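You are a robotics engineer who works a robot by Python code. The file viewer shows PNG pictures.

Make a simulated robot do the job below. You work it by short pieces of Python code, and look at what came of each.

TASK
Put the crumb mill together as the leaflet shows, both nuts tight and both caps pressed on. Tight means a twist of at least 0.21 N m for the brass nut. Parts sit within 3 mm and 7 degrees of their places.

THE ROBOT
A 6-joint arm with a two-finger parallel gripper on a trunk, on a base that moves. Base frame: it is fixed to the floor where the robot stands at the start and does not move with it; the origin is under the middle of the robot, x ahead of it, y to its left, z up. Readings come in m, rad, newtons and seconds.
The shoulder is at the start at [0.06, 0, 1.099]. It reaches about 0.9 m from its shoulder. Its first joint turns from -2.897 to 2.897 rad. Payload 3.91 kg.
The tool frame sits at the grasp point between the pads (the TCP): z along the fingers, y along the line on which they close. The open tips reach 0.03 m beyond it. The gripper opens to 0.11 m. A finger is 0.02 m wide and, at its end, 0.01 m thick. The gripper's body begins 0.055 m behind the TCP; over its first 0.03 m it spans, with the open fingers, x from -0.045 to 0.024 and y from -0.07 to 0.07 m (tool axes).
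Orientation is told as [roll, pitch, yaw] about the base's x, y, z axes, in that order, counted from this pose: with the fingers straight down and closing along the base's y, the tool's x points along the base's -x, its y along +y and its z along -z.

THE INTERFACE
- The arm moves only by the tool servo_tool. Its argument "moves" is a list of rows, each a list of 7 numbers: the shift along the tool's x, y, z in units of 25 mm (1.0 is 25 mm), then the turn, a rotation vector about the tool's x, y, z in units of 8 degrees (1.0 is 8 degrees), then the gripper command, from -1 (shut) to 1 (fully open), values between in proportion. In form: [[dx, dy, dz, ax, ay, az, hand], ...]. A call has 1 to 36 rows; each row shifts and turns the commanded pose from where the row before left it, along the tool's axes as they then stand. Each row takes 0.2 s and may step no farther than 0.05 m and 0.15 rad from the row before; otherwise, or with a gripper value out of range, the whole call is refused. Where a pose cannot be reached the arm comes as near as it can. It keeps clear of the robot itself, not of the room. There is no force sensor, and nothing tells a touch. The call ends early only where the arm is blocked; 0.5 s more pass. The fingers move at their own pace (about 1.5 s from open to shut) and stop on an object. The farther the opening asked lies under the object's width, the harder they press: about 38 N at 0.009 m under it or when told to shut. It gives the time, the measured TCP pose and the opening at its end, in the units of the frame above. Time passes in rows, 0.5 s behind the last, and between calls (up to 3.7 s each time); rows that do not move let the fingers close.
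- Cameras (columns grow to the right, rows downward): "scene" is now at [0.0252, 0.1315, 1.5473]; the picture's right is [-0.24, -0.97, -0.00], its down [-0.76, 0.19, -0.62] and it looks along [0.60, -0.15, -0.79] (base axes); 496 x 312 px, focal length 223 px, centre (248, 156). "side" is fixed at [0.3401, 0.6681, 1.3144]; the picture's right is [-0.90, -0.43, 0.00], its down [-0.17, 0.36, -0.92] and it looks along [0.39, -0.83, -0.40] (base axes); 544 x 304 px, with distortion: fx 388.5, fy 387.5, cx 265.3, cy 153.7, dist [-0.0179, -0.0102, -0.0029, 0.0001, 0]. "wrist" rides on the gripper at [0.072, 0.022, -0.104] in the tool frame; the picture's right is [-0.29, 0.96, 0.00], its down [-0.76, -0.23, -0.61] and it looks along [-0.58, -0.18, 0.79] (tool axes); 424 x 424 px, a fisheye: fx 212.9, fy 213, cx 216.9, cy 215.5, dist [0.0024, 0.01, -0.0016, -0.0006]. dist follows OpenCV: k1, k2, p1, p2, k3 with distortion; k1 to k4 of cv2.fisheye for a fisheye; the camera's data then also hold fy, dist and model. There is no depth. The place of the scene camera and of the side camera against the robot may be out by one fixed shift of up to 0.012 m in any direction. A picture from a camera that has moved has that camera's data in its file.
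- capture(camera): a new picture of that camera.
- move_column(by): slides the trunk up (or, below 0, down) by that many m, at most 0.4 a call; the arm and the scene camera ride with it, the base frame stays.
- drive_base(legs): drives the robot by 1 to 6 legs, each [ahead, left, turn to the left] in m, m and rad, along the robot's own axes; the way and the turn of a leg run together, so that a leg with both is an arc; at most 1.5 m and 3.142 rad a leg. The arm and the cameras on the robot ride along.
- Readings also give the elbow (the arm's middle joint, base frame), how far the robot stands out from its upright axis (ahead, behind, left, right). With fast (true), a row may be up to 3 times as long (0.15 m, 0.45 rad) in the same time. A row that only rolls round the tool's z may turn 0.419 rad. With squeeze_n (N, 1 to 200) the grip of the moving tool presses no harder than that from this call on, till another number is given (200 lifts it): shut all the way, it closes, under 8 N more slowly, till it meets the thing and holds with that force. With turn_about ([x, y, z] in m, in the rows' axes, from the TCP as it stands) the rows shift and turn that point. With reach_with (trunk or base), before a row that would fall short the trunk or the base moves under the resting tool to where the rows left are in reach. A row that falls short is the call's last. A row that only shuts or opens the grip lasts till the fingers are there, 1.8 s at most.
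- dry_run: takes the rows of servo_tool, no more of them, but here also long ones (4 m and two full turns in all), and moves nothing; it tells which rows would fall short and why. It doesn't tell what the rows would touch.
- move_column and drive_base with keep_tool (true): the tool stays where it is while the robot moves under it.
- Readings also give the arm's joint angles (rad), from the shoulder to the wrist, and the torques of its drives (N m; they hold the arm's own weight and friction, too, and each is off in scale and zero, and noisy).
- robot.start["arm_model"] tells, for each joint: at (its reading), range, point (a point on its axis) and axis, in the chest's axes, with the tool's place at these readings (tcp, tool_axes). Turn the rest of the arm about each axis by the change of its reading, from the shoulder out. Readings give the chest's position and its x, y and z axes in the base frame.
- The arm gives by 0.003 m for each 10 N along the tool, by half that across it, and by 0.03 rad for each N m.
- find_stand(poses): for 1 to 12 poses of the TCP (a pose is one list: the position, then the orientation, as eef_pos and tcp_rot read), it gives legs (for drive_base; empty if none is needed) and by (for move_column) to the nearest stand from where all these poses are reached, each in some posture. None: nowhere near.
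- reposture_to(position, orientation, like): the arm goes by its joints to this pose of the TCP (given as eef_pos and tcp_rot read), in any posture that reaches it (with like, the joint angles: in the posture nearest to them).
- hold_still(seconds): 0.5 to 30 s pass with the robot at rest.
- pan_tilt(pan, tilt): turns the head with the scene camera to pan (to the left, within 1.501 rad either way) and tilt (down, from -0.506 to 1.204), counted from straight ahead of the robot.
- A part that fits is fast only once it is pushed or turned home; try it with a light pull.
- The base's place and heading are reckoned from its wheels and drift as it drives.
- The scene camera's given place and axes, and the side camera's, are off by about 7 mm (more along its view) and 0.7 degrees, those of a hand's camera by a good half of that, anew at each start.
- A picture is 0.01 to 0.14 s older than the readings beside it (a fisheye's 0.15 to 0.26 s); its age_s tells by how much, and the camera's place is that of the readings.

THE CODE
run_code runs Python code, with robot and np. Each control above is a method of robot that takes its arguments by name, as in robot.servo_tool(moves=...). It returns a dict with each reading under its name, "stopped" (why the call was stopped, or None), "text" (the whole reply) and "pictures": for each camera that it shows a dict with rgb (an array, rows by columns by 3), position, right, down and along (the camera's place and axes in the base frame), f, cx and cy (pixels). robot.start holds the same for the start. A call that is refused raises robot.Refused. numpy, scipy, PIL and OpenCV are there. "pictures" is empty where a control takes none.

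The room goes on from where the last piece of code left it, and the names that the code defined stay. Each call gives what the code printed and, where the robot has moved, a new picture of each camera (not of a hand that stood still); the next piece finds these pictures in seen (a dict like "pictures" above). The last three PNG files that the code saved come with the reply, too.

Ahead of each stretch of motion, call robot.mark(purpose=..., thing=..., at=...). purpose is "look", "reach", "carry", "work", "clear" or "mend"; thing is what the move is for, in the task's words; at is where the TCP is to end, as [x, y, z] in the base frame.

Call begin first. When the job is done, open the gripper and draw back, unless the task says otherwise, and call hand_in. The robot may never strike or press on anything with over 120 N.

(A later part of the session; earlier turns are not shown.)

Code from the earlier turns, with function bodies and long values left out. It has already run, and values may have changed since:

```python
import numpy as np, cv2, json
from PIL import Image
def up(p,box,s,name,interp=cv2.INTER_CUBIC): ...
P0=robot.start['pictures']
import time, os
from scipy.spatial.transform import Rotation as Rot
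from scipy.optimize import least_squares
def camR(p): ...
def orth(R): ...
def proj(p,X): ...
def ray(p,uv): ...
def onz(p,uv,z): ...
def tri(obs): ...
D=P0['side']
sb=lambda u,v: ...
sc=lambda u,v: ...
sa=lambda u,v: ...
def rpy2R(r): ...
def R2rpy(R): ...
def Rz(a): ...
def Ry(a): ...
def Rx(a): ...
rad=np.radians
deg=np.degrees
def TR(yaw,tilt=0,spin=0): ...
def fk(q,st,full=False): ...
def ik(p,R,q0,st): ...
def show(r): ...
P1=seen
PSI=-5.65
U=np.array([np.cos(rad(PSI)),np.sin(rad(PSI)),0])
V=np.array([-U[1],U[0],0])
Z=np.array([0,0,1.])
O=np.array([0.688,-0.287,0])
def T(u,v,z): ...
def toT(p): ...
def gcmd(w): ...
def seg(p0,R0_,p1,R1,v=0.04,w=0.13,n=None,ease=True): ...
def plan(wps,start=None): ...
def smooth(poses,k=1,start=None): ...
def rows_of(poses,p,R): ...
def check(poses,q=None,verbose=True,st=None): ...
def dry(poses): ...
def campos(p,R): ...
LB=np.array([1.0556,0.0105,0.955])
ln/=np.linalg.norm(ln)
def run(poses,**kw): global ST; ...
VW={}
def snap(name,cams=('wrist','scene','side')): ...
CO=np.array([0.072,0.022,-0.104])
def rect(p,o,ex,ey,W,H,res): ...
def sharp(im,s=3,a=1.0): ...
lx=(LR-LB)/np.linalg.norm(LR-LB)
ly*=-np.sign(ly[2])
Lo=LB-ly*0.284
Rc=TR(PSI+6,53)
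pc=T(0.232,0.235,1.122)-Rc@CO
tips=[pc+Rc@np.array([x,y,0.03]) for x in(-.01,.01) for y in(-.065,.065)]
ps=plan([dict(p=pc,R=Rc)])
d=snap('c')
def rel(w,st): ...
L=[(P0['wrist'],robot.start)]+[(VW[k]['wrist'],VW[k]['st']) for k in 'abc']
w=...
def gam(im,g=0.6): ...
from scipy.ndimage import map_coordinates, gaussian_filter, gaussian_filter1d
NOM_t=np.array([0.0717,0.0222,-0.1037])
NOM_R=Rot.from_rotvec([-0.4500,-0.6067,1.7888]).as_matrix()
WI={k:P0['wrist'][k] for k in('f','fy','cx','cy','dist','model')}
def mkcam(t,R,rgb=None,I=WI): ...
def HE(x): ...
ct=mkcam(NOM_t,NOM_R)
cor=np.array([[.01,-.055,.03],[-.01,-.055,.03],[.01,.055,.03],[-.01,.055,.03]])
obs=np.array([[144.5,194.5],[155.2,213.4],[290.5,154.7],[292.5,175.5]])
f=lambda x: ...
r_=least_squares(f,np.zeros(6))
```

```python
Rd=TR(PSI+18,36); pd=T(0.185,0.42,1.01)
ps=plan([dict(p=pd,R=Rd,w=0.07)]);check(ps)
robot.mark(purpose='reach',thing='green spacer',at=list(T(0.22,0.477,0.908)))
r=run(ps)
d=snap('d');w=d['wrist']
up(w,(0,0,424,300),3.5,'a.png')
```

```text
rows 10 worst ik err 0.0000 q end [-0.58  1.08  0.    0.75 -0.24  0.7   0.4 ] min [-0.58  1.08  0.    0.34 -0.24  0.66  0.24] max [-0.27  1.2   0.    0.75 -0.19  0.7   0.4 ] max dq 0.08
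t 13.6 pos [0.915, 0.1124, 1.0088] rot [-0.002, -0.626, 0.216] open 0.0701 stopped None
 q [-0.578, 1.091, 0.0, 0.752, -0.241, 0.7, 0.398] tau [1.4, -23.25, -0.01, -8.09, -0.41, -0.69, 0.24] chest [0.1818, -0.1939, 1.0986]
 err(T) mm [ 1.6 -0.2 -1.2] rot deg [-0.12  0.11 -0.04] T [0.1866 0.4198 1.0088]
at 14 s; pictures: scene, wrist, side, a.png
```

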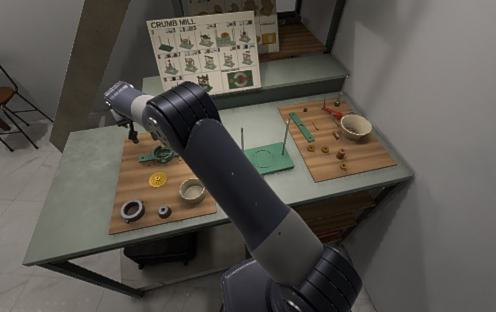

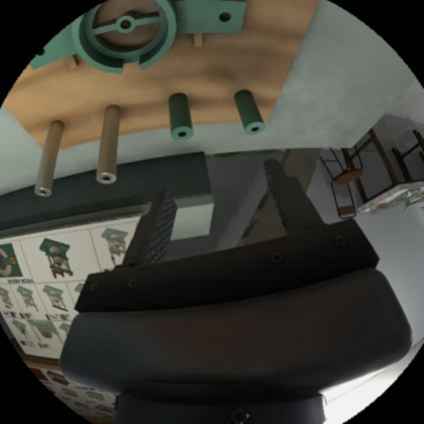

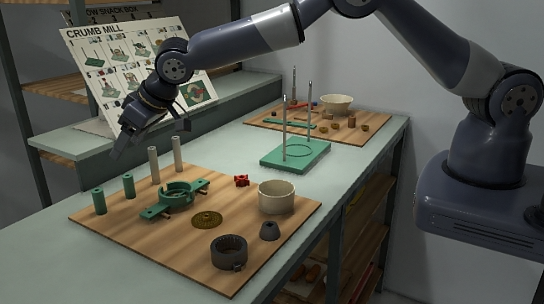

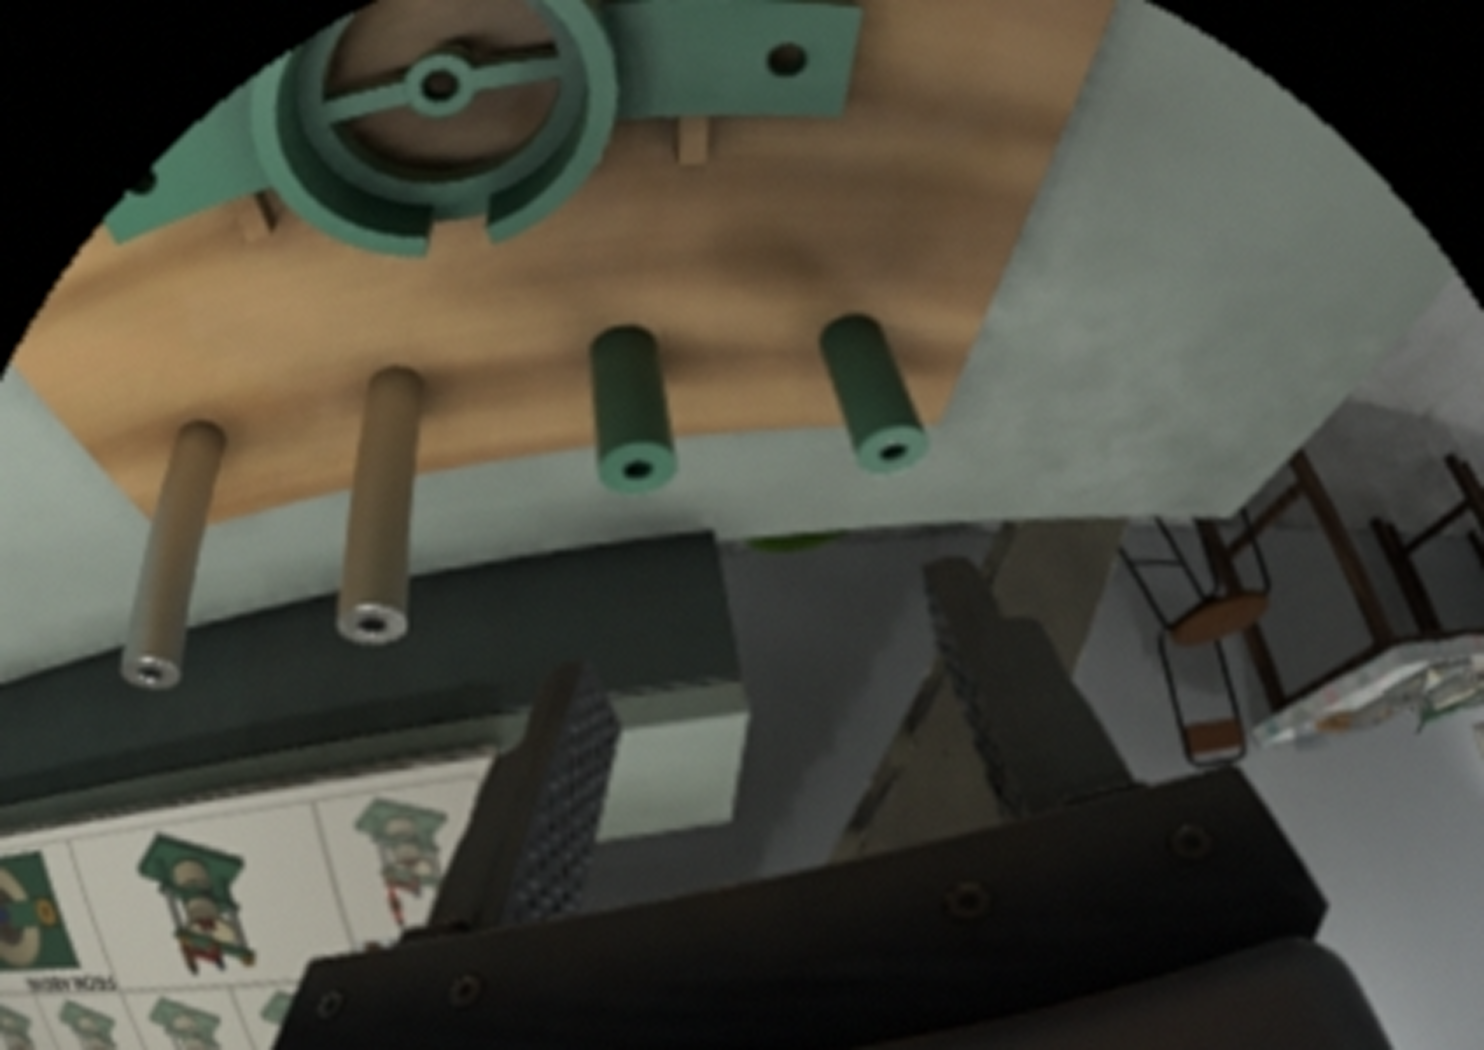

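```python
TM=np.stack([U,V,Z],1)
def TT(X): return O+np.asarray(X)@TM.T
PAR={};PRI={}
def setp(sig=None,**kw):
    for k,v in kw.items():
        PAR[k]=v
        if sig is not None: PRI[k]=(v,sig)
for pre,st_,sr_ in(('he',0.003,rad(0.3)),('sc',0.008,rad(0.6)),('sd',0.012,rad(0.7))):
    for i in range(6): PAR[pre+str(i)]=0.;PRI[pre+str(i)]=(0.,st_ if i<3 else sr_)
VW['s0']=dict(P0);VW['s1']=dict(P1)
def toolpose(w):
    R=orth(camR(w))@NOM_R.T;return w['position']-R@NOM_t,R
_G={}
def getcam(view,cam,P=None):
    P=P or PAR;w=VW[view][cam]
    if (view,cam) not in _G or _G[(view,cam)][0] is not w: _G[(view,cam)]=(w,orth(camR(w)))
    G=_G[(view,cam)][1];pre={'wrist':'he','scene':'sc','side':'sd'}[cam]
    x=np.array([P[pre+str(i)] for i in range(6)])
    t=w['position']+((G@NOM_R.T)@x[:3] if cam=='wrist' else G@x[:3]);R=G@Rot.from_rotvec(x[3:]).as_matrix()
    if view+'.du' in P and cam!='side': t=t+TM@np.array([P[view+'.du'],P[view+'.dv'],P[view+'.dz']])
    d={k:w[k] for k in('f','fy','cx','cy','dist','model','rgb') if k in w};d.update(position=t,right=R[:,0],down=R[:,1],along=R[:,2],R=R)
    d['T']=toT(t);return d
def val(P,x): return P[x] if isinstance(x,str) else (x(P) if callable(x) else x)
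def Circ(u,v,z,r,arc=None,n=40):
    "arc: None whole, 'near'/'far' half toward/away from the camera, or (a0,a1) deg"
    def f(P,c):
        cu,cv_,cz,cr=[val(P,x) for x in(u,v,z,r)]
        if arc is None: a=np.linspace(0,2*np.pi,n,endpoint=False)
        elif isinstance(arc,str):
            a0=np.arctan2(c['T'][1]-cv_,c['T'][0]-cu)+(np.pi if arc=='far' else 0);a=a0+np.linspace(-1.25,1.25,n//2)
        else: a=rad(np.linspace(arc[0],arc[1],n//2))
        X=np.stack([cu+cr*np.cos(a),cv_+cr*np.sin(a),cz+0*a],1);return X,np.stack([-np.sin(a),np.cos(a),0*a],1)
    return f
def Sil(u,v,z0,z1,r,n=14,r1=None,sides=(1,-1)):
    def f(P,c):
        cu,cv_,a,b,cr=[val(P,x) for x in(u,v,z0,z1,r)]
        d=np.array([c['T'][0]-cu,c['T'][1]-cv_]);L=np.hypot(*d);a0=np.arctan2(d[1],d[0]);da=np.arccos(min(cr/L,1))
        zs=np.linspace(a,b,n)
        X=np.concatenate([np.stack([cu+cr*np.cos(a0+s*da)+0*zs,cv_+cr*np.sin(a0+s*da)+0*zs,zs],1) for s in sides])
        return X,np.tile([0,0,1.],(len(X),1))
    return f
def Line(fa,fb,n=20,m=0.06):
    def f(P,c):
        a=np.array(val(P,fa));b=np.array(val(P,fb));s=np.linspace(m,1-m,n)[:,None]
        return a+(b-a)*s,np.tile((b-a)/np.linalg.norm(b-a),(n,1))
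    return f
def gripmask(opening):
    m=np.zeros((424,424),np.uint8)
    cv2.fillPoly(m,[np.array([[0,424],[55,345],[72,310],[87,266],[140,261],[250,238],[366,208],[383,228],[382,268],[424,330],[424,424]])],1)
    ct=mkcam(*HE([PAR['he%d'%i] for i in range(6)]))
    for s in(1,-1):
        h=opening/2
        for (za,zb,th) in((0.031,0.005,0.011),(0.01,-0.055,0.021)):
            pts=np.array([[x,s*y,z] for x in(-.0105,.0105) for y in(h,h+th) for z in np.linspace(za,zb,4)])
            cv2.fillConvexPoly(m,cv2.convexHull(proj(ct,pts).round().astype(np.int32)),1)
    m=cv2.dilate(m,np.ones((5,5),np.uint8))
    yy,xx=np.mgrid[:424,:424];m[np.hypot(xx-216.9,yy-215.5)>236]=1
    return m
_IM={}
def fimg(view,cam):
    w=VW[view][cam]
    if (view,cam) not in _IM or _IM[(view,cam)][0] is not w:
        im=(w['rgb']/255.).astype(np.float32)
        from scipy.ndimage import spline_filter
        co=[spline_filter(gaussian_filter(im[...,i],0.5),3) for i in range(3)]
        m=gripmask(VW[view].get('st',{}).get('opening',0.11)) if cam=='wrist' else np.zeros(im.shape[:2],np.uint8)
        _IM[(view,cam)]=(w,co,m)
    return _IM[(view,cam)][1:]
def find_edges(view,cam,curve,rng=2.5,thr=0.02,usemask=True):
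    c=getcam(view,cam);X,t=curve(PAR,c);co,m=fimg(view,cam)
    p=proj(c,TT(X));q=proj(c,TT(X+1e-4*t));tg=q-p;tg/=np.linalg.norm(tg,axis=1)[:,None]+1e-12;nm=np.stack([-tg[:,1],tg[:,0]],1)
    s=np.arange(-rng-0.2,rng+0.21,0.1)
    H,W=m.shape;ok=(p[:,0]>2)&(p[:,0]<W-3)&(p[:,1]>2)&(p[:,1]<H-3)
    if usemask: ok[ok]&=m[p[ok,1].round().astype(int),p[ok,0].round().astype(int)]==0
    pr=0
    for o in(-0.6,0,0.6):
        Q=p[:,None]+s[None,:,None]*nm[:,None]+o*tg[:,None]
        pr=pr+np.stack([map_coordinates(x,[Q[...,1],Q[...,0]],order=3,prefilter=False,mode='nearest') for x in co],-1)/3
    g=np.linalg.norm(np.gradient(pr,0.1,axis=1),axis=-1)
    pk=(g[:,1:-1]>=g[:,:-2])&(g[:,1:-1]>g[:,2:]);sc_=np.where(pk,g[:,1:-1]*np.exp(-0.5*(s[1:-1]/(rng*0.9))**2),0)
    i=sc_.argmax(1)+1;k=np.arange(len(p));ok&=(sc_.max(1)>0)&(g[k,i]>thr)
    den=g[k,i-1]-2*g[k,i]+g[k,i+1];off=s[i]+0.05*(g[k,i-1]-g[k,i+1])/np.where(np.abs(den)>1e-9,den,1)
    return dict(view=view,cam=cam,curve=curve,ok=ok,pt=p+off[:,None]*nm,nm=nm,g=g[k,i])
def resid(E,P,cams=None):
    out=[];cc={}
    for e in E:
        key=(e['view'],e['cam'])
        if key not in cc: cc[key]=getcam(*key,P)
        c=cc[key];X,_=e['curve'](P,c);ok=e['ok']
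        out.append(((proj(c,TT(X[ok]))-e['pt'][ok])*e['nm'][ok]).sum(1) if ok.any() else np.zeros(0))
    return out
def solve(E,free,extra=None,verbose=True,sig=0.25):
    free=list(dict.fromkeys(free));x0=np.array([PAR[k] for k in free])
    def f(x):
        P=dict(PAR);P.update(zip(free,x0+x*1e-3));r=[]
        for e,rr in zip(E,resid(E,P)):
            rr=rr/sig;rr=np.sign(rr)*np.sqrt(2.25*np.log1p(rr**2/2.25))
            r.append(rr*e.get('w',1)*min(1,np.sqrt(8/max(len(rr),1))))
        r.append([(P[k]-PRI[k][0])/PRI[k][1] if k in PRI else (P[k]-PAR[k])/0.05 for k in free])
        if extra: r.append(extra(P))
        return np.concatenate(r)
    r=least_squares(f,np.zeros(len(free)),diff_step=None,max_nfev=25,x_scale='jac')
    PAR.update(zip(free,x0+r.x*1e-3))
    sd=np.sqrt(np.diag(np.linalg.pinv(r.jac.T@r.jac)))
    if verbose: print('  '.join('%s=%.2f(%.2f)'%(k,PAR[k]*1000,s) for k,s in zip(free,sd)))
    return r
def fit(items,free,rngs=(4,2,1.3),extra=None,verbose=True,thr=0.02):
    for j,rg in enumerate(rngs):
        E=[]
        for it in items:
            o=it[3] if len(it)>3 else {}
            e=find_edges(it[0],it[1],it[2],min(rg,o.get('rng',99)),o.get('thr',thr),o.get('mask',True));e['w']=o.get('w',1 if it[1]=='wrist' else 0.7);E.append(e)
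        solve(E,free,extra,verbose and j==len(rngs)-1,sig=max(0.25,rg/5))
    if verbose:
        rs=resid(E,PAR);by={}
        for e,r in zip(E,rs): by.setdefault((e['view'],e['cam']),[]).append(r)
        print(' res px:',{k:(len(np.concatenate(v)),round(float(1.48*np.median(np.abs(np.concatenate(v)))),2) if len(np.concatenate(v)) else None) for k,v in by.items()})
    return E
def overlay(view,cam,curves,box=None,s=6,name='a.png',E=None,g=0.8):
    c=getcam(view,cam);im=gam(c['rgb'],g)
    P=[proj(c,TT(cu(PAR,c)[0])) for cu in curves]
    if box is None:
        A=np.concatenate(P);box=(max(int(A[:,0].min())-12,0),max(int(A[:,1].min())-12,0),min(int(A[:,0].max())+12,im.shape[1]),min(int(A[:,1].max())+12,im.shape[0]))
        s=min(14,1400/(box[2]-box[0]),1100/(box[3]-box[1]))
    x0,y0,x1,y1=box;o=cv2.resize(im[y0:y1,x0:x1],None,fx=s,fy=s,interpolation=cv2.INTER_CUBIC)
    f=lambda p:(int(round(((p[0]-x0+.5)*s-.5)*8)),int(round(((p[1]-y0+.5)*s-.5)*8)))
    for pp in P:
        for p in pp:
            if abs(p).max()<2000: cv2.circle(o,f(p),12,(255,0,255),-1,cv2.LINE_AA,3)
    for e in (E or []):
        if (e['view'],e['cam'])==(view,cam):
            for p in e['pt'][e['ok']]: cv2.circle(o,f(p),8,(0,255,255),-1,cv2.LINE_AA,3)
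    if name: Image.fromarray(o).save(name)
    return o
def px(u,v,s=3.5,x0=0,y0=0): return (x0+(u+.5)/s-.5,y0+(v+.5)/s-.5)
for k,(a,b) in {'gsp1':((891,451),(148,540)),'gsp2':((638,468),(269,482)),'lsp1':((373,622),(367,371)),'lsp2':((151,671),(461,328)),'holeL':((786,60),(360,629)),'holeR':((142,181),(563,507)),'matfl':((940,425),(34,651)),'matfr':((165,535),(497,427))}.items():
    X,e=tri([(VW['d']['wrist'],px(*a)),(D,sc(*b))]);print(k,toT(X),e)
```

```text
gsp1 [0.2338 0.4806 0.9116] [array([0.9, 3.5]), array([1.3, 1.4])]
gsp2 [0.2255 0.4057 0.9168] [array([1.2, 3.1]), array([1.1, 1. ])]
lsp1 [0.2065 0.3417 0.9653] [array([1.5, 4.3]), array([1. , 1.2])]
lsp2 [0.114  0.3594 1.0194] [array([-0.4, -0.3]), array([-0.1, -0. ])]
holeL [0.1254 0.4435 0.8753] [array([-0.2, -0.2]), array([-0.1, -0. ])]
holeR [0.1197 0.2919 0.8786] [array([-6.2, -0.6]), array([-2.2,  0.8])]
matfl [0.2833 0.5287 0.8534] [array([0.4, 1.4]), array([0.7, 0.7])]
matfr [0.2364 0.2261 0.8808] [array([-6.5, -3.1]), array([-3.8, -0.3])]
at 14 s; pictures: none, as the robot has not moved
```

```python
S1=P1['scene'];Wd=VW['d']['wrist'];Wa=VW['a']['wrist']
L1=lambda u,v:px(u,v,9,105,105);R1=lambda u,v:px(u,v,9,270,65)
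for k,(a,b,c) in {'gsp1':((891,451),(233,248),(148,540)),'gsp2':((638,468),(416,222),(269,482)),'lsp1':((373,622),(570,129),(367,371)),'lsp2':((151,671),(750,103),(461,328)),'holeL':((786,60),(338,473),(360,629)),'holeR':((142,181),(712,413),(563,507)),'matfl':((940,425),(188,280),(34,651)),'matfr':((165,535),(888,172),(497,427))}.items():
    X,e=tri([(Wd,px(*a)),(S1,L1(*b)),(D,sc(*c))]);print(k,toT(X),e)
for k,(a,b,c) in {'nutA':((668,212),(367,744),(1054,294)),'nutB':((570,243),(493,752),(1100,280)),'bush':((409,163),(659,903),(1220,286)),'knob':((453,258),(648,771),(1168,246)),'postRtop':((1068,237),(163,487),(1002,103)),'postRbot':((856,96),(108,800),(994,346)),'basefr':((871,203),(103,694),(935,323)),'basenr':((753,17),(213,912),(1083,350)),'shaft':((608,728),(688,115),(938,43))}.items():
    X,e=tri([(Wa,px(*a,3)),(S1,R1(*b)),(D,sc(*c))]);print(k,toT(X),e)
up(S1,(225,100,305,190),12,'a.png')
up(Wa,(240,0,380,95),10,'b.png')
up(D,(250,70,340,180),10,'c.png')
```

```text
gsp1 [0.2325 0.4802 0.9102] [array([0.5, 1.8]), array([-0.5, -0.9]), array([1.9, 2. ])]
gsp2 [0.228  0.403  0.9124] [array([-1.8,  1.7]), array([-1. , -0.9]), array([1.5, 2. ])]
lsp1 [0.2277 0.3256 0.9508] [array([-4.9,  3.7]), array([-1. , -0.8]), array([0.3, 2.8])]
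lsp2 [0.2283 0.2467 0.9501] [array([-5.2,  3.6]), array([-0.7, -1.1]), array([-0.3,  3.3])]
holeL [0.1243 0.4435 0.8727] [array([-0.7, -2.3]), array([-0.3, -1.1]), array([0.4, 1.1])]
holeR [0.1214 0.2868 0.8717] [array([-7. , -0.8]), array([-0.4, -1.1]), array([-1.2,  2.4])]
matfl [0.2821 0.5281 0.8516] [array([-0.2, -0. ]), array([-0.6, -0.9]), array([1.5, 1.5])]
matfr [0.2667 0.1947 0.8561] [array([-7.3, -0.2]), array([-0.3, -0.2]), array([-3.5,  1.3])]
nutA [ 0.0093 -0.2044  0.8801] [array([ 0.4, -1.6]), array([ 0.6, -1. ]), array([0. , 0.7])]
nutB [-0.0095 -0.2544  0.8812] [array([-0.3, -1.8]), array([ 0.5, -0.9]), array([-0.3,  0.5])]
bush [-0.101  -0.2824  0.8833] [array([-2.3, -2.1]), array([ 0.2, -1. ]), array([-0.9,  0.7])]
knob [-0.0513 -0.2956  0.9062] [array([-1.6, -1.9]), array([ 0.1, -1. ]), array([-0.4,  0.5])]
postRtop [ 0.01   -0.087   1.0562] [array([ 5.2, -0.5]), array([ 1.6, -1.4]), array([0.2, 2.3])]
postRbot [ 0.0087 -0.0872  0.8744] [array([ 1.6, -1.1]), array([ 1. , -0.6]), array([-0.2,  0.9])]
basefr [ 0.0686 -0.1066  0.8742] [array([ 1.8, -1.4]), array([ 1.2, -0.9]), array([-0.2,  1.1])]
basenr [-0.0543 -0.1109  0.8741] [array([ 1. , -2.3]), array([ 1. , -1.5]), array([-0. ,  1.4])]
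shaft [ 0.226  -0.424   1.0215] [array([1.6, 1.4]), array([ 0.1, -1.1]), array([1.3, 1.8])]
at 14 s; pictures: a.png, b.png, c.png
```

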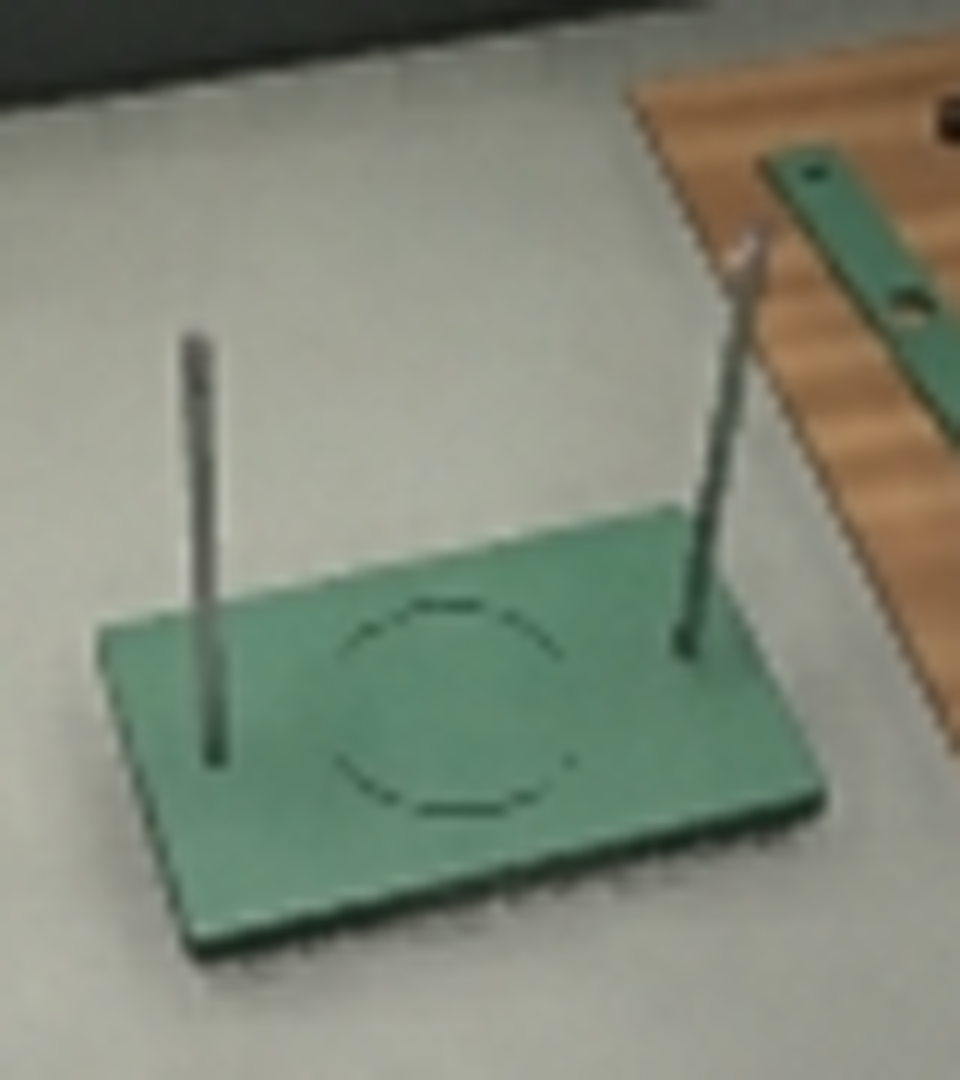

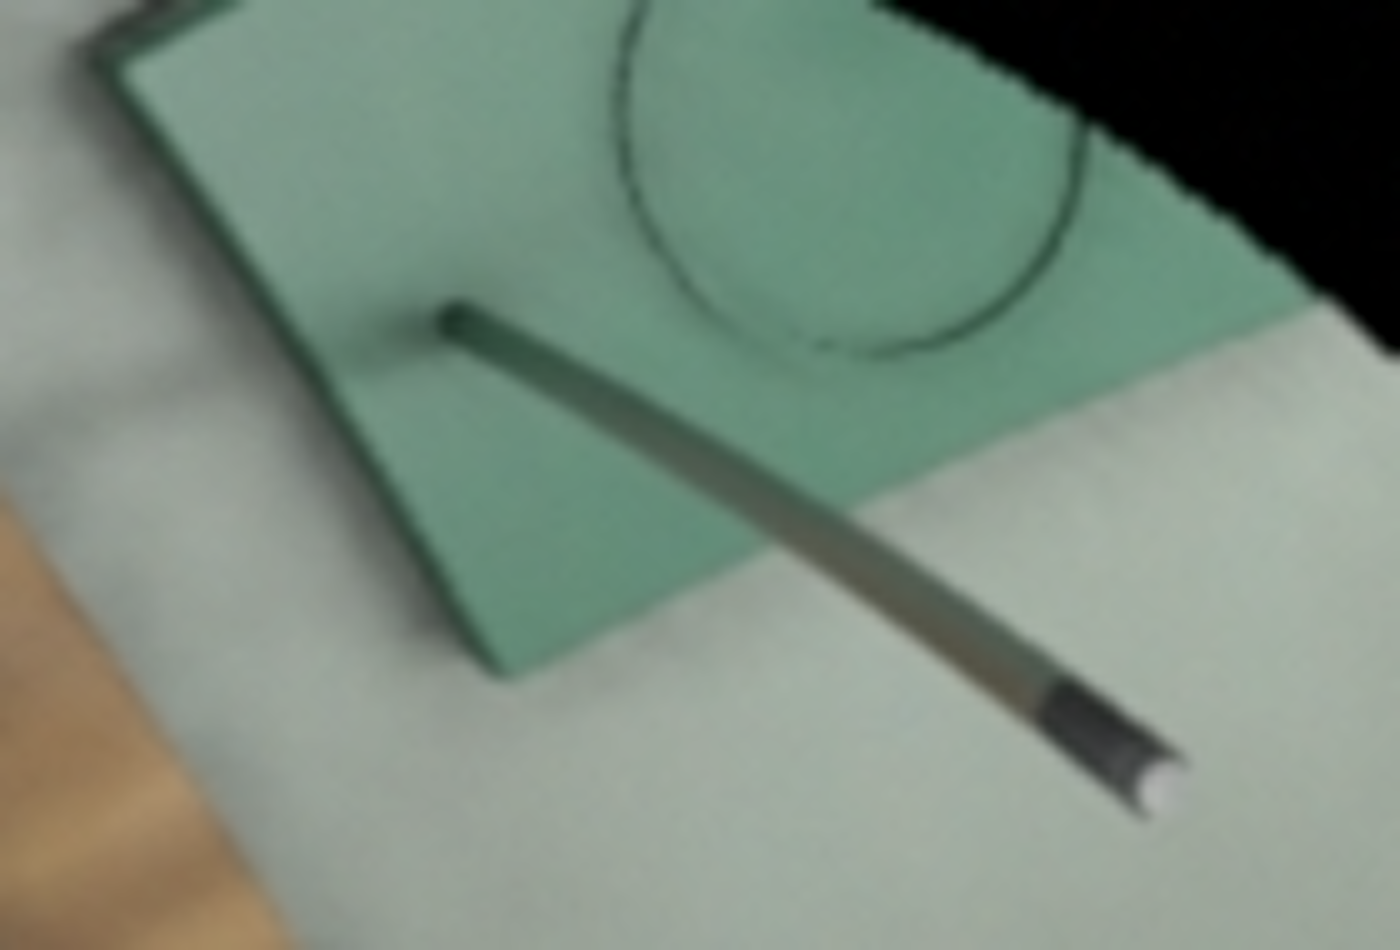

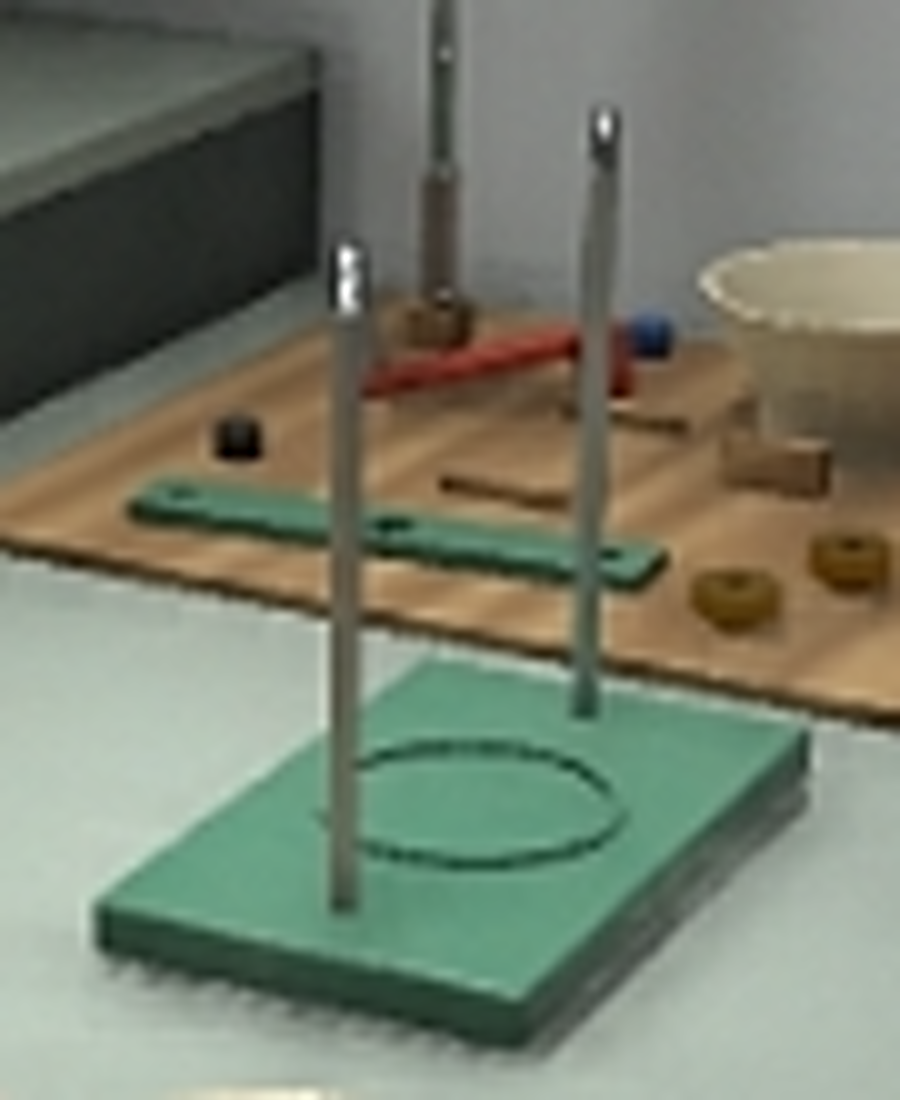

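```python
PO={}
for k,(a,b,c) in {'gsp1':((891,451),(233,248),(148,540)),'gsp2':((638,468),(416,222),(269,482)),'lsp1':((373,622),(570,129),(367,371)),'lsp2':((151,671),(750,103),(461,328)),'holeL':((786,60),(338,473),(360,629)),'holeR':((142,181),(712,413),(563,507)),'matfl':((940,425),(188,280),(34,651))}.items():
    PO[k]=[('d','wrist',px(*a)),('s1','scene',L1(*b)),('s0','side',sc(*c))]
for k,(a,b,c) in {'nutA':((668,212),(367,744),(1054,294)),'nutB':((570,243),(493,752),(1100,280)),'bush':((409,163),(659,903),(1220,286)),'knob':((453,258),(648,771),(1168,246)),'postRtop':((1068,237),(166,487),(1002,105)),'postRbot':((856,96),(108,800),(994,346)),'basefr':((871,203),(103,694),(935,323)),'basenr':((756,19),(213,912),(1083,350))}.items():
    PO[k]=[('a','wrist',px(*a,3)),('s1','scene',R1(*b)),('s0','side',sc(*c))]
B1=lambda u,v:px(u,v,12,225,100);B2=lambda u,v:px(u,v,10,250,70)
PO['postLtop']=[('s1','scene',B1(196,338)),('s0','side',B2(348,243))]
PO['postLbot']=[('s1','scene',B1(215,760)),('s0','side',B2(343,908))]
PO['basenl']=[('s1','scene',B1(195,940)),('s0','side',B2(520,1000))]
PO['basefl']=[('s1','scene',B1(98,630)),('s0','side',B2(96,905))]
for k,(a,b) in {'mLnl':((35,1165),(682,968)),'mLnr':((998,963),(1047,591)),'mLfr':((888,172),(497,427)),'ring':((238,922),(676,758)),'cone':((520,940),(840,677)),'cup':((779,754),(865,535)),'star':((868,512),(727,488)),'sieve':((471,656),(587,641))}.items():
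    PO[k]=[('s1','scene',L1(*a)),('s0','side',sc(*b))]
for k,(a,b) in {'mRfl':((67,384),(732,269)),'mRnl':((404,1056),(1210,361))}.items():
    PO[k]=[('s1','scene',R1(*a)),('s0','side',sc(*b))]
PO['mRnr']=[('a','wrist',px(186,368,3)),('s0','side',sc(1327,240))]
names=list(PO);X0=np.array([toT(tri([(VW[v][c],uv) for v,c,uv in PO[k]])[0]) for k in names])
CP=[p+str(i) for p in('he','sc','sd') for i in range(6)]
def f(x):
    P=dict(PAR);P.update(zip(CP,x[:18]));X=x[18:].reshape(-1,3);r=[];cc={}
    for k,Xk in zip(names,X):
        for v,c,uv in PO[k]:
            if (v,c) not in cc: cc[(v,c)]=getcam(v,c,P)
            r+=list((proj(cc[(v,c)],TT(Xk))[0]-uv)/0.3)
    r+=[P[k]/PRI[k][1] for k in CP]
    r+=list((proj(mkcam(*HE(x[:6])),cor)-obs).ravel()/1.0)
    return np.array(r)
r_=least_squares(f,np.r_[np.zeros(18),X0.ravel()],loss='soft_l1',x_scale=1e-3)
print(r_.x[:18].reshape(3,6)*1000);PAR.update(zip(CP,r_.x[:18]));XP=dict(zip(names,r_.x[18:].reshape(-1,3)))
for k in names: print(k,XP[k],[(proj(getcam(v,c),TT(XP[k]))[0]-uv).round(1) for v,c,uv in PO[k]])
print(r_.fun[-8:])
```

```text
[[-0.0531  0.5764  0.3784 -2.1716 -7.1683  0.8544]
 [ 2.4819 -0.085  -0.0112  0.7657 -3.0019  4.833 ]
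 [-3.5702  7.893   4.3294 -6.4172 -2.6112  2.4264]]
gsp1 [0.2432 0.4839 0.8994] [array([0. , 0.2]), array([0. , 0.1]), array([0.2, 0.3])]
gsp2 [0.2406 0.4042 0.9   ] [array([0. , 0.1]), array([-0.1, -0.1]), array([0.2, 0.2])]
lsp1 [0.2384 0.3246 0.9408] [array([-0.1, -0. ]), array([-0.2, -0.1]), array([-0.1,  0.1])]
lsp2 [0.2359 0.245  0.942 ] [array([ 0., -0.]), array([-0.1, -0.4]), array([0.2, 0.1])]
holeL [0.1309 0.4468 0.8611] [array([0.1, 0.1]), array([0.2, 0.3]), array([ 0.1, -0.1])]
holeR [0.1278 0.286  0.8612] [array([-0. , -0.1]), array([ 0.3, -0.2]), array([-0.4, -0.1])]
matfl [0.2928 0.5326 0.8416] [array([-0.1, -0.6]), array([-0.2, -0.1]), array([-0.3, -0.5])]
nutA [ 0.0181 -0.2098  0.8612] [array([0.1, 0.1]), array([-0. ,  0.1]), array([0.1, 0. ])]
nutB [-0.0006 -0.2626  0.8608] [array([0., 0.]), array([0.1, 0.3]), array([-0. , -0.1])]
bush [-0.0957 -0.2897  0.8644] [array([0. , 0.1]), array([-0.2,  0.2]), array([ 0.1, -0.1])]
knob [-0.0437 -0.3056  0.8857] [array([0.1, 0.1]), array([-0.1,  0.2]), array([ 0.2, -0. ])]
postRtop [ 0.0177 -0.0875  1.0443] [array([-0.1, -0.1]), array([-0.2, -0.3]), array([-0.1, -0.2])]
postRbot [ 0.0155 -0.088   0.8585] [array([0.1, 0.1]), array([0.2, 0.6]), array([-0., -0.])]
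basefr [ 0.0782 -0.1094  0.8578] [array([ 0. , -0.1]), array([0.6, 0. ]), array([-0.4, -0.1])]
basenr [-0.0473 -0.1119  0.8592] [array([-0. , -0.1]), array([ 0. , -0.7]), array([0. , 0.2])]
postLtop [0.0142 0.0725 1.0439] [array([-0. , -0.1]), array([0.1, 0.1])]
postLbot [0.0119 0.0728 0.859 ] [array([-0.1, -0.2]), array([0.1, 0.1])]
basenl [-0.0516  0.0937  0.8562] [array([-0. , -0.1]), array([0.1, 0.1])]
basefl [0.0756 0.0979 0.8553] [array([0., 0.]), array([-0., -0.])]
mLnl [-0.1461  0.5439  0.8453] [array([-0.1, -0.3]), array([0.1, 0.1])]
mLnr [-0.1556  0.2044  0.8468] [array([0. , 0.1]), array([-0., -0.])]
mLfr [0.2631 0.1946 0.8459] [array([0.1, 2.4]), array([-0.2, -0.2])]
ring [-0.0888  0.467   0.8765] [array([0.1, 0.5]), array([-0.1, -0.1])]
cone [-0.1167  0.3696  0.8722] [array([0., 0.]), array([-0., -0.])]
cup [-0.0737  0.2692  0.8909] [array([-0., -0.]), array([0., 0.])]
star [0.0477 0.2255 0.8686] [array([0.1, 0.3]), array([-0.1, -0.1])]
sieve [0.0233 0.3918 0.8588] [array([-0., -0.]), array([0., 0.])]
mRfl [ 0.3091 -0.1678  0.8437] [array([-0.1, -0.2]), array([0.1, 0.1])]
mRnl [-0.1298 -0.1636  0.8493] [array([-0. , -0.1]), array([0.1, 0.1])]
mRnr [-0.1287 -0.5022  0.8486] [array([-0.2, -0. ]), array([-0.5,  0.1])]
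[-0.2123 -0.8406  0.3781  0.233  -0.8303 -0.7257  0.5089  3.2603]
at 14 s; pictures: none, as the robot has not moved
```

```python
def rectpt(pre,a,b,z):
    def f(P):
        c,s=np.cos(P[pre+'a']),np.sin(P[pre+'a']);x=a*P[pre+'hu'];y=b*P[pre+'hv']
        return np.array([P[pre+'u']+c*x-s*y,P[pre+'v']+s*x+c*y,val(P,z)])
    return f
def rectedges(pre,z,n=30):
    return {'far':Line(rectpt(pre,1,1,z),rectpt(pre,1,-1,z),n),'near':Line(rectpt(pre,-1,1,z),rectpt(pre,-1,-1,z),n),'left':Line(rectpt(pre,1,1,z),rectpt(pre,-1,1,z),n),'right':Line(rectpt(pre,1,-1,z),rectpt(pre,-1,-1,z),n)}
setp(zm=0.846,mLu=0.069,mLv=0.368,mLa=-0.026,mLhu=0.219,mLhv=0.17,mRu=0.09,mRv=-0.335,mRa=-0.005,mRhu=0.219,mRhv=0.17,
     bu=0.0137,bv=-0.0076,ba=0.02,bhu=0.063,bhv=0.103,zb=0.858,pr=0.004,ps=0.08,zp=1.044)
ML=rectedges('mL','zm');MR=rectedges('mR','zm');BP=rectedges('b','zb',20)
def postu(s): return lambda P:P['bu']-s*P['ps']*np.sin(P['ba'])
def postv(s): return lambda P:P['bv']+s*P['ps']*np.cos(P['ba'])
def off(k,d): return lambda P:val(P,k)+val(P,d)
POST={s:Sil(postu(s),postv(s),off('zb',0.01),off('zp',-0.004),'pr',n=24) for s in(1,-1)}
setp(g1u=.2432,g1v=.4839,g2u=.2406,g2v=.4042,l1u=.2384,l1v=.3246,l2u=.2359,l2v=.245,gh=0.054,lh=0.096,gr=0.011,lr=0.009,gi=0.0045)
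def tube(pre,h,r,ri='gi'):
    top=off('zm',h)
    return dict(top=Circ(pre+'u',pre+'v',top,r),far=Circ(pre+'u',pre+'v',top,r,'far'),hole=Circ(pre+'u',pre+'v',top,ri,n=20),sil=Sil(pre+'u',pre+'v',off('zm',0.004),off(top,-0.004),r),bot=Circ(pre+'u',pre+'v','zm',r,'near'))
TB={'g1':tube('g1','gh','gr'),'g2':tube('g2','gh','gr'),'l1':tube('l1','lh','lr'),'l2':tube('l2','lh','lr')}
setp(nAu=.0181,nAv=-.2098,nBu=-.0006,nBv=-.2626,nh=0.015,nr=0.0135,ni=0.004,ku=-.0437,kv=-.3056,kh=0.04,kr=0.011,buu=-.0957,buv=-.2897,buh=0.018,bur=0.0125,bui=0.005)
for k in('nA','nB'): TB[k]=tube(k,'nh','nr','ni')
TB['k']=tube('k','kh','kr','ni');TB['bu']=tube('bu','buh','bur','bui')
IT0=[]
def add(lst,view,cam,curves,**o): lst+=[(view,cam,c,o) for c in curves]
add(IT0,'d','wrist',[ML['far'],ML['left'],ML['right']]+[TB[k][j] for k in('g1','g2') for j in('top','hole','sil')]+[TB[k][j] for k in('l1','l2') for j in('top','sil')])
add(IT0,'a','wrist',list(MR.values())+[BP['far'],BP['right'],POST[-1]]+[TB[k][j] for k in('nA','nB','bu') for j in('far','hole')]+[TB['k']['hole']])
add(IT0,'s1','wrist',[MR['left'],MR['right'],ML['right'],BP['left'],BP['far'],POST[1]],w=0.5)
add(IT0,'s1','scene',[ML['far'],ML['left'],ML['right'],MR['far'],MR['right'],BP['far'],BP['left'],BP['near'],POST[1],POST[-1]]+[TB[k][j] for k in('g1','g2') for j in('far','sil')]+[TB[k]['far'] for k in('nA','nB','bu')])
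add(IT0,'s0','side',[ML['far'],ML['right'],MR['far'],MR['right'],BP['far'],BP['left'],BP['right'],POST[1],POST[-1]]+[TB[k][j] for k in('g1','g2','l1','l2') for j in('far','sil')]+[TB[k]['far'] for k in('nA','nB','bu')]+[TB['k']['sil']])
FREE0=CP+'zm mLu mLv mLa mLhu mLhv mRu mRv mRa mRhu mRhv bu bv ba bhu bhv zb pr ps g1u g1v g2u g2v l1u l1v l2u l2v gh lh gr lr gi nAu nAv nBu nBv nh nr ni ku kv kh kr buu buv buh bur bui'.split()
t0=time.time();E=fit(IT0,FREE0);print(time.time()-t0)
def ov(items,view,cam,name,E=None,**k): overlay(view,cam,[i[2] for i in items if i[:2]==(view,cam)],name=name,E=E,**k)
ov(IT0,'d','wrist','a.png',E);ov(IT0,'a','wrist','b.png',E);ov(IT0,'s0','side','c.png',E)
```

```text
he0=3.38(1.57)  he1=-0.67(1.64)  he2=0.75(2.30)  he3=-9.33(1.50)  he4=3.86(1.28)  he5=6.08(1.22)  sc0=-1.00(2.42)  sc1=5.00(3.11)  sc2=4.51(1.70)  sc3=6.58(2.75)  sc4=-1.67(1.97)  sc5=4.21(1.61)  sd0=-2.92(3.40)  sd1=14.81(2.98)  sd2=12.66(2.29)  sd3=-2.05(1.98)  sd4=-4.63(2.67)  sd5=6.41(1.79)  zm=842.81(2.60)  mLu=106.45(19.72)  mLv=367.54(1.48)  mLa=-23.25(2.36)  mLhu=182.44(19.31)  mLhv=170.48(0.65)  mRu=94.94(1.60)  mRv=-335.44(1.95)  mRa=-4.40(1.74)  mRhu=221.00(0.51)  mRhv=171.55(0.39)  bu=15.30(1.61)  bv=-3.92(1.69)  ba=30.02(2.90)  bhu=64.05(0.39)  bhv=105.06(0.36)  zb=856.05(2.52)  pr=3.78(0.11)  ps=80.65(0.34)  g1u=240.12(2.37)  g1v=484.41(1.40)  g2u=238.69(2.29)  g2v=404.63(1.49)  l1u=237.44(2.63)  l1v=324.64(1.71)  l2u=236.00(2.56)  l2v=244.76(2.14)  gh=57.47(0.75)  lh=97.13(1.01)  gr=11.60(0.08)  lr=9.98(0.11)  gi=3.88(0.10)  nAu=20.24(1.60)  nAv=-208.29(1.77)  nBu=0.99(1.56)  nBv=-260.84(1.80)  nh=15.97(0.86)  nr=14.98(0.18)  ni=3.70(0.11)  ku=-40.28(2.33)  kv=-307.65(3.87)  kh=33.07(8.79)  kr=12.75(0.47)  buu=-93.69(1.47)  buv=-289.29(1.79)  buh=18.47(1.13)  bur=12.97(0.22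)  bui=4.86(0.15)
 res px: {('d', 'wrist'): (355, 0.28), ('a', 'wrist'): (330, 0.12), ('s1', 'wrist'): (103, 0.31), ('s1', 'scene'): (456, 0.25), ('s0', 'side'): (541, 0.2)}
81.62018752098083
at 14 s; pictures: a.png, b.png, c.png
```

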